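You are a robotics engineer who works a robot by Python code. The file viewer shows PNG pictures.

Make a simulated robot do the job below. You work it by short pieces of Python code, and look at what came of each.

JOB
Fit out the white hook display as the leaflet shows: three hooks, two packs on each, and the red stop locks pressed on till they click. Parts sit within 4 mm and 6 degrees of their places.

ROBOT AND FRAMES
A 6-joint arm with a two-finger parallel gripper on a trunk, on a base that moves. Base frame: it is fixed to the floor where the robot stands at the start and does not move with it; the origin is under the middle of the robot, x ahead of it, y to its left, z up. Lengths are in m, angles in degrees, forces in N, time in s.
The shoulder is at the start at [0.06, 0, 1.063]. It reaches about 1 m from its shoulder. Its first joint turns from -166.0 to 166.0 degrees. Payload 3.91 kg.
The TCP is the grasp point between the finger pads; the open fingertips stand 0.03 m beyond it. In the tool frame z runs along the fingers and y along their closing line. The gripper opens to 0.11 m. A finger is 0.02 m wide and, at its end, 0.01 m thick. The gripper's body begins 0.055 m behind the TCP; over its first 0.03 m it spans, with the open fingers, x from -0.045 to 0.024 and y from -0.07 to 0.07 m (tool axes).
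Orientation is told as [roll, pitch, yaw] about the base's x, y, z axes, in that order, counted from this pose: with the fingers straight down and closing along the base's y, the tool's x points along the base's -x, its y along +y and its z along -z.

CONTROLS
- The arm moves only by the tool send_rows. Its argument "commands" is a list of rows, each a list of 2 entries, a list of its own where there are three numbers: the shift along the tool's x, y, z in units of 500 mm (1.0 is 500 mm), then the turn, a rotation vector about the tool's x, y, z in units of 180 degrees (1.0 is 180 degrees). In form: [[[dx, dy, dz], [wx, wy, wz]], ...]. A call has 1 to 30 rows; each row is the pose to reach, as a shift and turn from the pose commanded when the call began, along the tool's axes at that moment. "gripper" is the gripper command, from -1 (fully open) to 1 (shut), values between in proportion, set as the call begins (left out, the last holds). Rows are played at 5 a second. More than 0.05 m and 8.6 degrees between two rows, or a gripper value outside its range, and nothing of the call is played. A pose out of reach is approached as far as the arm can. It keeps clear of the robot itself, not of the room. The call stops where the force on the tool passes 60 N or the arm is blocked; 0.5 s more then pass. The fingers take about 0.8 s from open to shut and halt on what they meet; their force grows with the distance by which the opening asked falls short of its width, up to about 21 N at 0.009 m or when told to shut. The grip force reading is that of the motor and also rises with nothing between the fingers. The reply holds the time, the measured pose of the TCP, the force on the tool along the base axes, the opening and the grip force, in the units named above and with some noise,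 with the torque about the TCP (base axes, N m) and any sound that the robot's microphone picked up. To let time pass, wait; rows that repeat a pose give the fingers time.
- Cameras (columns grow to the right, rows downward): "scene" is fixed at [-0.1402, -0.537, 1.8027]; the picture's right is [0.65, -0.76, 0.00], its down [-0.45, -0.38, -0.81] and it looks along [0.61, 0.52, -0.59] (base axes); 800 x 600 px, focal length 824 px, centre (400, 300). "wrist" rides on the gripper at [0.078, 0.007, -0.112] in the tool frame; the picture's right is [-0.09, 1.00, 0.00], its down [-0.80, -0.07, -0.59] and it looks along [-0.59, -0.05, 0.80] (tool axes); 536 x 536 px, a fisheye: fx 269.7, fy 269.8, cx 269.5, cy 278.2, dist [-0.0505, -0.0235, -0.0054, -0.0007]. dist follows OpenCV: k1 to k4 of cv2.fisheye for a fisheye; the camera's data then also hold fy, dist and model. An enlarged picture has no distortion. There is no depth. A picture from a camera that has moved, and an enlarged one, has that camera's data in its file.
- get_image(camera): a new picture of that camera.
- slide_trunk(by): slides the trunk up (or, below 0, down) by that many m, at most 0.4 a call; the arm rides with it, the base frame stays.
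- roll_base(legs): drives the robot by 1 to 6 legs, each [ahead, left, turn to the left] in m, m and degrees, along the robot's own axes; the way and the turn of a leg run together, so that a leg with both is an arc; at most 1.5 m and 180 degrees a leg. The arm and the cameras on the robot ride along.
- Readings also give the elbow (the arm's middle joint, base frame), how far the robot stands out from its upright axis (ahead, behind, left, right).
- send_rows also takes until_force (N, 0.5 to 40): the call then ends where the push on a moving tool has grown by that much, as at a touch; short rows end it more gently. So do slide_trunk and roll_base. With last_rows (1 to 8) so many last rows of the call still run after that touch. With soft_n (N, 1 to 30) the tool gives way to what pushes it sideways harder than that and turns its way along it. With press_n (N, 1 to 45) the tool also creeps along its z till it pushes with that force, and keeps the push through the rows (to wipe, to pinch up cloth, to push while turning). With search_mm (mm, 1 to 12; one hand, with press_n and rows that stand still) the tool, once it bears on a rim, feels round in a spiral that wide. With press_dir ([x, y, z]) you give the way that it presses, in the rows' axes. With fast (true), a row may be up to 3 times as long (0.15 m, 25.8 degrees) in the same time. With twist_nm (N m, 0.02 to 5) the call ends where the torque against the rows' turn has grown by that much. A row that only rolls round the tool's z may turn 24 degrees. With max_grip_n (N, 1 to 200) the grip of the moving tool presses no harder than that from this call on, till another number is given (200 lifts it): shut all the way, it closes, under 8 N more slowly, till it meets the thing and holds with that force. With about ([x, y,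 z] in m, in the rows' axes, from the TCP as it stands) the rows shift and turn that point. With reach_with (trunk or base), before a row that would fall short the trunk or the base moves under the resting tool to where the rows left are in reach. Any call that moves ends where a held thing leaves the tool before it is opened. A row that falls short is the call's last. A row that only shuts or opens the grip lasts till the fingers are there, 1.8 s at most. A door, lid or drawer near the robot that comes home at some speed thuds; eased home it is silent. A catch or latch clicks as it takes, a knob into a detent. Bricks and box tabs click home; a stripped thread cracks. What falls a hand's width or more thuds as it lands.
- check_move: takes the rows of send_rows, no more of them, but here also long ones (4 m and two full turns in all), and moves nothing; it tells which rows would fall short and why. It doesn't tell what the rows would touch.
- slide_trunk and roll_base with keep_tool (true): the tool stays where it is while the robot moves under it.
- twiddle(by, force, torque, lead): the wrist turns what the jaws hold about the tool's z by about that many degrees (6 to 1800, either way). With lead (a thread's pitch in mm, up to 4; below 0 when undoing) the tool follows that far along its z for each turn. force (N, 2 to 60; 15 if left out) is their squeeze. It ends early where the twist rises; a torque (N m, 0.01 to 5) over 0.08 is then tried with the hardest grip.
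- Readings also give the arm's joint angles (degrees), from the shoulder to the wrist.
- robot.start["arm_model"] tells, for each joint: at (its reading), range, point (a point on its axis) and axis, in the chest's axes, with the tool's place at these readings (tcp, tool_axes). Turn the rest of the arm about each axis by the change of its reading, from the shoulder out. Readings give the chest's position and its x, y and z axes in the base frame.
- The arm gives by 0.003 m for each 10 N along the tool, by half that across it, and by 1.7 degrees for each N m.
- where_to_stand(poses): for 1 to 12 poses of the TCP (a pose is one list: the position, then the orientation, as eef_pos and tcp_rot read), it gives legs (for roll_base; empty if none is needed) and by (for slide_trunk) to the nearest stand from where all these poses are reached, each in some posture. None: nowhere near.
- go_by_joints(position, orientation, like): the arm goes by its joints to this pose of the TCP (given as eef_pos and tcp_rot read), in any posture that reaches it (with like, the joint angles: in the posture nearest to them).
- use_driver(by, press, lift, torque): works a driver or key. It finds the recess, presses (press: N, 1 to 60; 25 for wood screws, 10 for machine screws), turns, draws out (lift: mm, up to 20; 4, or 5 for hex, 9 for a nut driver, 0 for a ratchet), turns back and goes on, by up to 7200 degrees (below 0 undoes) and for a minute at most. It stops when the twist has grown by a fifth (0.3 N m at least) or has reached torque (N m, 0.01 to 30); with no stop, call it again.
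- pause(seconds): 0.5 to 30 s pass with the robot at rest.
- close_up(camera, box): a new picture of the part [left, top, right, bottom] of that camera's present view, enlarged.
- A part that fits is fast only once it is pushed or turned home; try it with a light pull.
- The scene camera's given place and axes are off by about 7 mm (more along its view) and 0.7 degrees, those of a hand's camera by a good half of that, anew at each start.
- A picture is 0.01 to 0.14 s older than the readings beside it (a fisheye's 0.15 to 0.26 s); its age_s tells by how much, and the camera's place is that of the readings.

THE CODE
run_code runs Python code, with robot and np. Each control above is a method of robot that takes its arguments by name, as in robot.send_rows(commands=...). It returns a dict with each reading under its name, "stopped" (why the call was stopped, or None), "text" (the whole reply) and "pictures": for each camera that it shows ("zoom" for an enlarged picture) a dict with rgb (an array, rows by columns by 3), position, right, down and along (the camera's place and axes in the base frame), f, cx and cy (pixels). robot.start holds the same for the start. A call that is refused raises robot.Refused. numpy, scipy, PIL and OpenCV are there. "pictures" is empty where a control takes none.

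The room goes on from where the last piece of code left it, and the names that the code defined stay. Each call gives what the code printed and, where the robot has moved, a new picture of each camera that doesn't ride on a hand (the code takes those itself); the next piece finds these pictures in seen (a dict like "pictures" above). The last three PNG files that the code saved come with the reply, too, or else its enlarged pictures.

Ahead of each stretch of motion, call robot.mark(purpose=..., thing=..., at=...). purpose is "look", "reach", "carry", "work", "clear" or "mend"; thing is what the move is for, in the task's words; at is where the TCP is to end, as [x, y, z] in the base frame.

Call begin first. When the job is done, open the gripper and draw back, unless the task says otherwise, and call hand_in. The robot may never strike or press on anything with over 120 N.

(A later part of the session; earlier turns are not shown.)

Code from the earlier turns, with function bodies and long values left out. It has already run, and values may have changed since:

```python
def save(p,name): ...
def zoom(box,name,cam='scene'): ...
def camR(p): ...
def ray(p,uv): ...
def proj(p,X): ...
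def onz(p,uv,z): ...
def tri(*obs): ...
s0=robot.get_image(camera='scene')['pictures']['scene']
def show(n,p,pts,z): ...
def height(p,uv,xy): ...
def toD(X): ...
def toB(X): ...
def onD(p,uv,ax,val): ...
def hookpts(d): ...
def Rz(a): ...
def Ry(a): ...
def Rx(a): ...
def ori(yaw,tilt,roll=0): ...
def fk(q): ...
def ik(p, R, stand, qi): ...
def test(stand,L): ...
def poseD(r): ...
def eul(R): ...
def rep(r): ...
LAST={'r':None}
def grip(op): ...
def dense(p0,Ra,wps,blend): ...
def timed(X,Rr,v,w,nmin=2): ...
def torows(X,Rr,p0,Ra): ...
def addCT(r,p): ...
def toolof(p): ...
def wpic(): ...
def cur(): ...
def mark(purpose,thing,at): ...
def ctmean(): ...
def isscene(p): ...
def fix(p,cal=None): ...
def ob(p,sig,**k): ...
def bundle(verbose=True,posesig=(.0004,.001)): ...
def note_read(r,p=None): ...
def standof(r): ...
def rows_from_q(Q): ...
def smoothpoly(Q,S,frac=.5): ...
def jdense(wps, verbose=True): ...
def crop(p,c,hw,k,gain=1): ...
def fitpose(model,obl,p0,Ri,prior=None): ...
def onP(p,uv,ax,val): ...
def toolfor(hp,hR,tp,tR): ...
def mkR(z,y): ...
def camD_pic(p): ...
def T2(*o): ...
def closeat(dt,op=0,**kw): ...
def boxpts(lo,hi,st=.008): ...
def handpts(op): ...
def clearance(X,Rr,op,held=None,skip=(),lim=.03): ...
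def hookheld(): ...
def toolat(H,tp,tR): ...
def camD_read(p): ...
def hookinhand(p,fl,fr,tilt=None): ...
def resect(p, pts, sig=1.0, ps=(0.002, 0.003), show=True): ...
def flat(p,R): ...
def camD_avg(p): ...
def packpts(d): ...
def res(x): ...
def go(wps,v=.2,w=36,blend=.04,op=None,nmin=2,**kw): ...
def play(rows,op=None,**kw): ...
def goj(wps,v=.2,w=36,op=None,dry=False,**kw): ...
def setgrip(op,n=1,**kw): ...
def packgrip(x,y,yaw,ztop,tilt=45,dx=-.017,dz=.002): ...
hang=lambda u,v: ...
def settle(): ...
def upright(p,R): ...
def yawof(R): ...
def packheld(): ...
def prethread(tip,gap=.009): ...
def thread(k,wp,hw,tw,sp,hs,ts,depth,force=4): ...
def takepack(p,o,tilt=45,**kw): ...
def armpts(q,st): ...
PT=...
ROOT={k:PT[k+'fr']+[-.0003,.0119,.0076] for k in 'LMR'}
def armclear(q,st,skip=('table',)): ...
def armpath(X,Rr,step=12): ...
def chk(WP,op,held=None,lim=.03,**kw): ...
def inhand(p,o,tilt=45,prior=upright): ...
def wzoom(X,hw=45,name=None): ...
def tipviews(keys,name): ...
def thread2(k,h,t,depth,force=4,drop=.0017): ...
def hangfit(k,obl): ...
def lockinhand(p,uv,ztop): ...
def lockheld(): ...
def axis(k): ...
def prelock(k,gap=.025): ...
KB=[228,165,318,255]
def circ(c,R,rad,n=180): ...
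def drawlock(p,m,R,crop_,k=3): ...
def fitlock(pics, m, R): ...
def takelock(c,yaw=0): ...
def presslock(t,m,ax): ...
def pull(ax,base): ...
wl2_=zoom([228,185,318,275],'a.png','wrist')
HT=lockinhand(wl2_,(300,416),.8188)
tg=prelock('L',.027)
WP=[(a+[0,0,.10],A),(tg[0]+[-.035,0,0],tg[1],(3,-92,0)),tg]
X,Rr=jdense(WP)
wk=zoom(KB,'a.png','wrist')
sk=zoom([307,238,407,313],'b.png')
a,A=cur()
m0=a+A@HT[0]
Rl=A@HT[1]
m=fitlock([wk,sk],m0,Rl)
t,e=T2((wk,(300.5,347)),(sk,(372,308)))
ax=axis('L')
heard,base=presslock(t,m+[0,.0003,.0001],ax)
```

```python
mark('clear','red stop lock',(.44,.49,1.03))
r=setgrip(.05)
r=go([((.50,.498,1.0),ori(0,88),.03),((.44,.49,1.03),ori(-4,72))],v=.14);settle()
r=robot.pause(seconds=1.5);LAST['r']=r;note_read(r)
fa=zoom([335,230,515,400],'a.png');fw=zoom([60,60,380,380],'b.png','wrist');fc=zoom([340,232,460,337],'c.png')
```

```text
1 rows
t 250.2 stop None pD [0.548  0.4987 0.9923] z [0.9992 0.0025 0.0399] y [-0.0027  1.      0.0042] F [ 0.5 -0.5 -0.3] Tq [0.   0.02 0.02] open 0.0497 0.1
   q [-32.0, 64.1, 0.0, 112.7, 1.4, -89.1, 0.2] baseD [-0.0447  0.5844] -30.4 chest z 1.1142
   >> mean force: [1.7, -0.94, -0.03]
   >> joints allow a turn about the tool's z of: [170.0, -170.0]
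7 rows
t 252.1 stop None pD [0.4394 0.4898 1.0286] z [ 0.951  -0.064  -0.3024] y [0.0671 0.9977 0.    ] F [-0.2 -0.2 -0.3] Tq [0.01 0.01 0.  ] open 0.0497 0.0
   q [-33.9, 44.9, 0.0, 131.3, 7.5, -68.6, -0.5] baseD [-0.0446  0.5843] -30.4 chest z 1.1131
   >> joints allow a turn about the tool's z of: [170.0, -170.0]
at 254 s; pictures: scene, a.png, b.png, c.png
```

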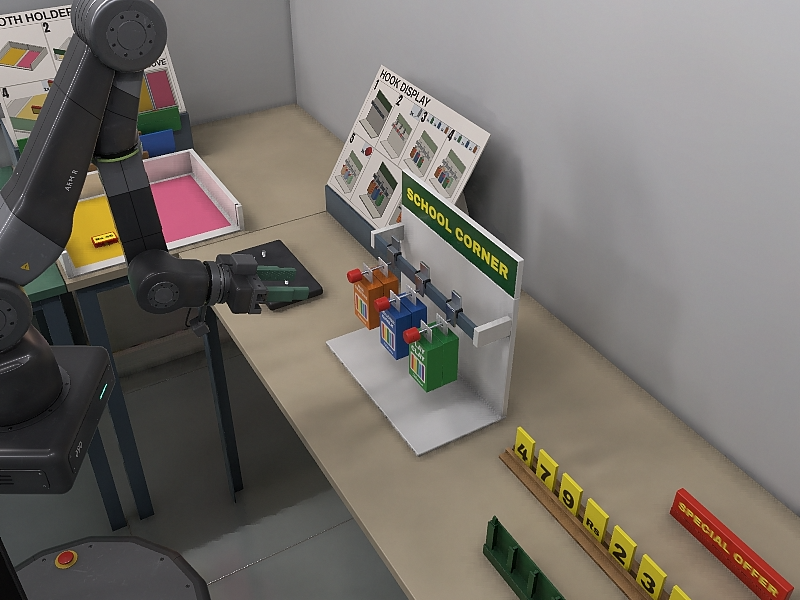

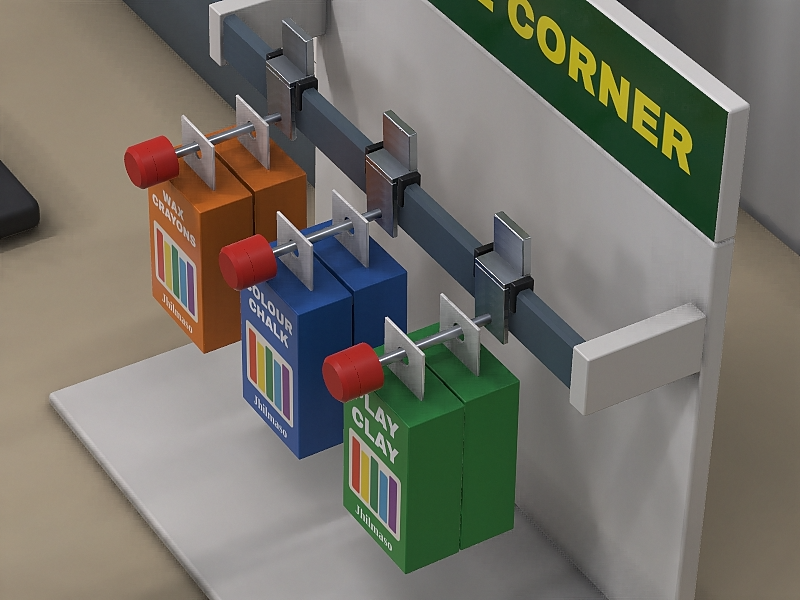

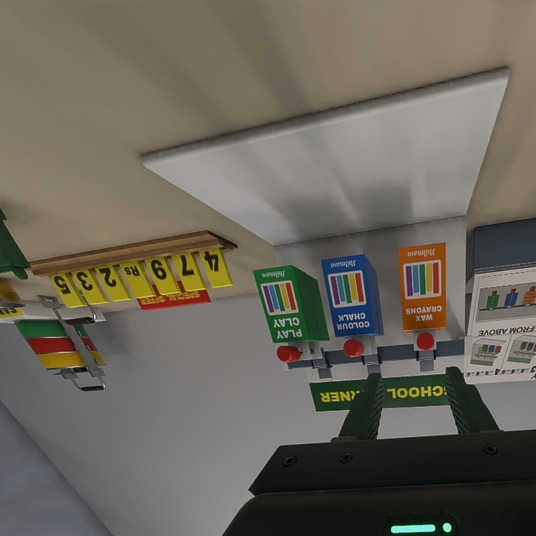

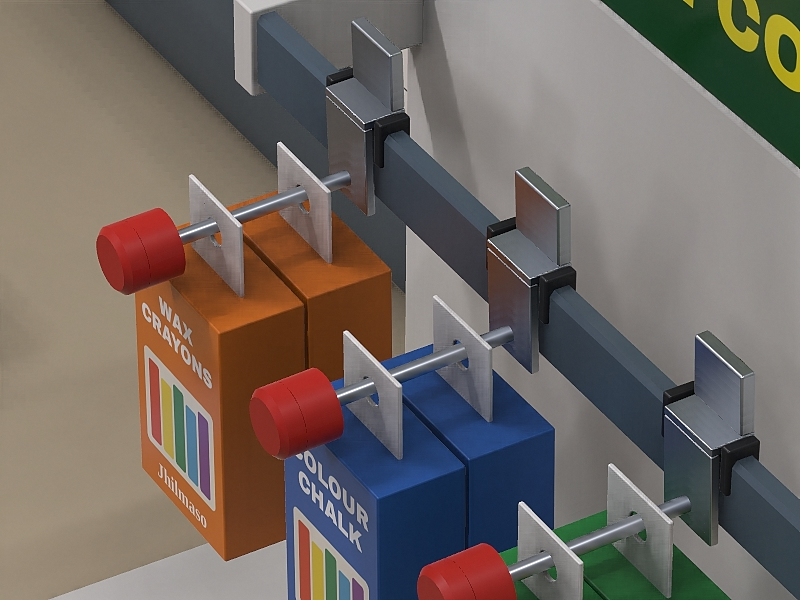

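```python
hangfit('L',[(fc,dict(fr=(218,336),br=(304,304),frb=(224,562),flb=(142,467),tl=(191,174),tr=(241,226),trb=(241,298)))])
hangfit('L',[(fc,dict(fr=(306,299),br=(392,268),tl=(279,142),tr=(329,193),trb=(329,264)))])
hangfit('M',[(fc,dict(fr=(377,501),br=(465,466),tl=(346,330),tr=(400,386),trb=(399,460))),(fa,dict(frb=(299,460),flb=(242,391)))])
hangfit('M',[(fc,dict(fr=(468,461),br=(555,427),tl=(435,295),tr=(490,350),trb=(489,423)))])
hangfit('R',[(fa,dict(fr=(408,429),br=(464,403),frb=(406,574),flb=(343,504),tl=(387,317),tr=(424,353),trb=(421,401)))])
hangfit('R',[(fa,dict(fr=(465,403),br=(520,378),frb=(461,550),brb=(514,527),tl=(442,293),tr=(479,330),trb=(477,377)))])
for k,p,uv in (('L',fc,(110,263)),('M',fc,(264,427)),('R',fa,(333,381))):
    X=onP(p,uv,1,PT['tip'+k][1]);print(k,'lock outer end from plate mm',round((ROOT[k][0]-X[0])*1000,1),X)
s9=robot.get_image(camera='scene')['pictures']['scene']
save(((s9['rgb'].astype(int)+s0['rgb'])//2).astype(np.uint8),'a.png')
```

```text
fit rms 0.8 max 2.5 pos [0.5994 0.498  0.9754] rot [ 0.89 -0.56 -0.17]
L hole depth mm 46.4 centre depth 45.8 dv 0.5 hole [0.5993 0.4978 0.9906]
fit rms 0.66 max 1.3 pos [0.6312 0.4985 0.9769] rot [ 0.69 -2.3  -1.26]
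L hole depth mm 15.1 centre depth 12.7 dv 0.9 hole [0.6306 0.4984 0.9921]
fit rms 1.03 max 2.6 pos [0.5996 0.4032 0.9758] rot [ 1.43 -1.16 -0.04]
M hole depth mm 46.6 centre depth 45.4 dv 1.6 hole [0.5993 0.4028 0.991 ]
fit rms 0.52 max 1.0 pos [0.6308 0.4033 0.9774] rot [ 0.2  -2.38 -0.71]
M hole depth mm 15.7 centre depth 13.2 dv 0.7 hole [0.6302 0.4032 0.9926]
fit rms 0.89 max 2.2 pos [0.601  0.3079 0.9759] rot [ 0.47 -0.76  0.38]
R hole depth mm 45.2 centre depth 44.4 dv 0.4 hole [0.6008 0.3077 0.9911]
fit rms 0.68 max 2.1 pos [0.631  0.3081 0.9773] rot [-0.14 -0.93  0.29]
R hole depth mm 15.3 centre depth 14.3 dv 0.2 hole [0.6307 0.3081 0.9926]
L lock outer end from plate mm 83.1 [0.5626 0.4978 0.9919]
M lock outer end from plate mm 83.0 [0.5629 0.4028 0.9914]
R lock outer end from plate mm 82.4 [0.5636 0.3079 0.9914]
at 254 s; pictures: a.png
```

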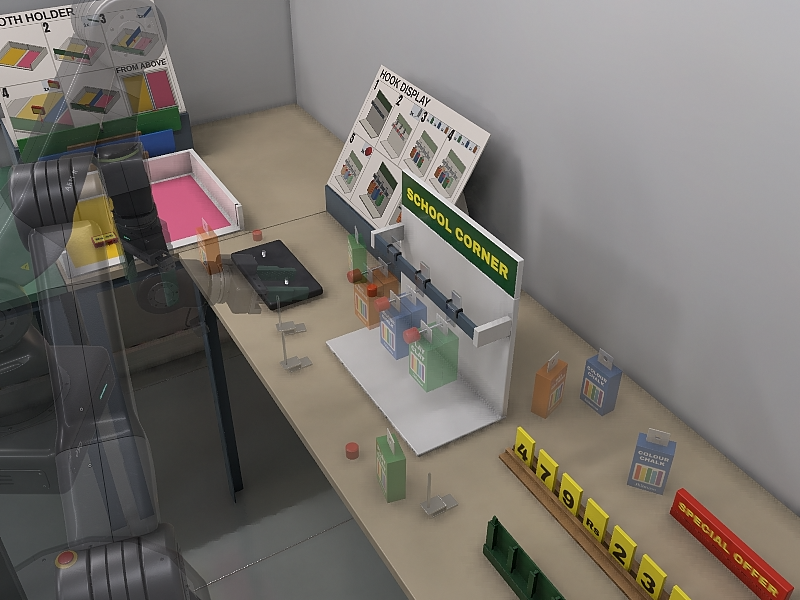

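```python
mark('clear','hook display',cur()[0])
r=setgrip(.11)
```

```text
1 rows
t 255.0 stop None pD [0.4395 0.4898 1.029 ] z [ 0.9505 -0.064  -0.304 ] y [ 0.0671  0.9977 -0.0005] F [ 0.1 -0.5  0.3] Tq [ 0.   -0.03 -0.03] open 0.1097 0.1
   q [-33.9, 44.7, 0.0, 131.2, 7.6, -68.3, -0.6] baseD [-0.0446  0.5843] -30.4 chest z 1.1131
   >> mean force: [-0.21, -0.13, 0.18]
   >> joints allow a turn about the tool's z of: [170.0, -170.0]
at 255 s; pictures: scene
```

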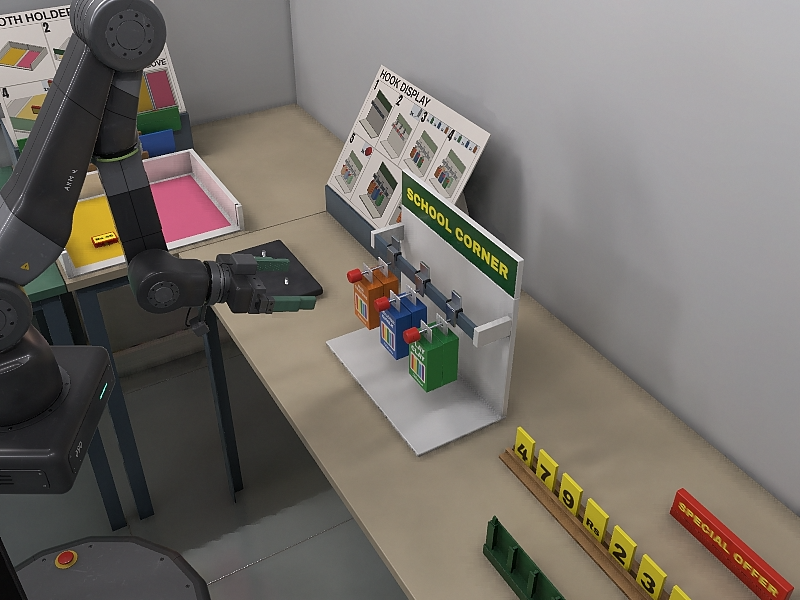

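Request:
hand_in()

```text
Handed in.
```

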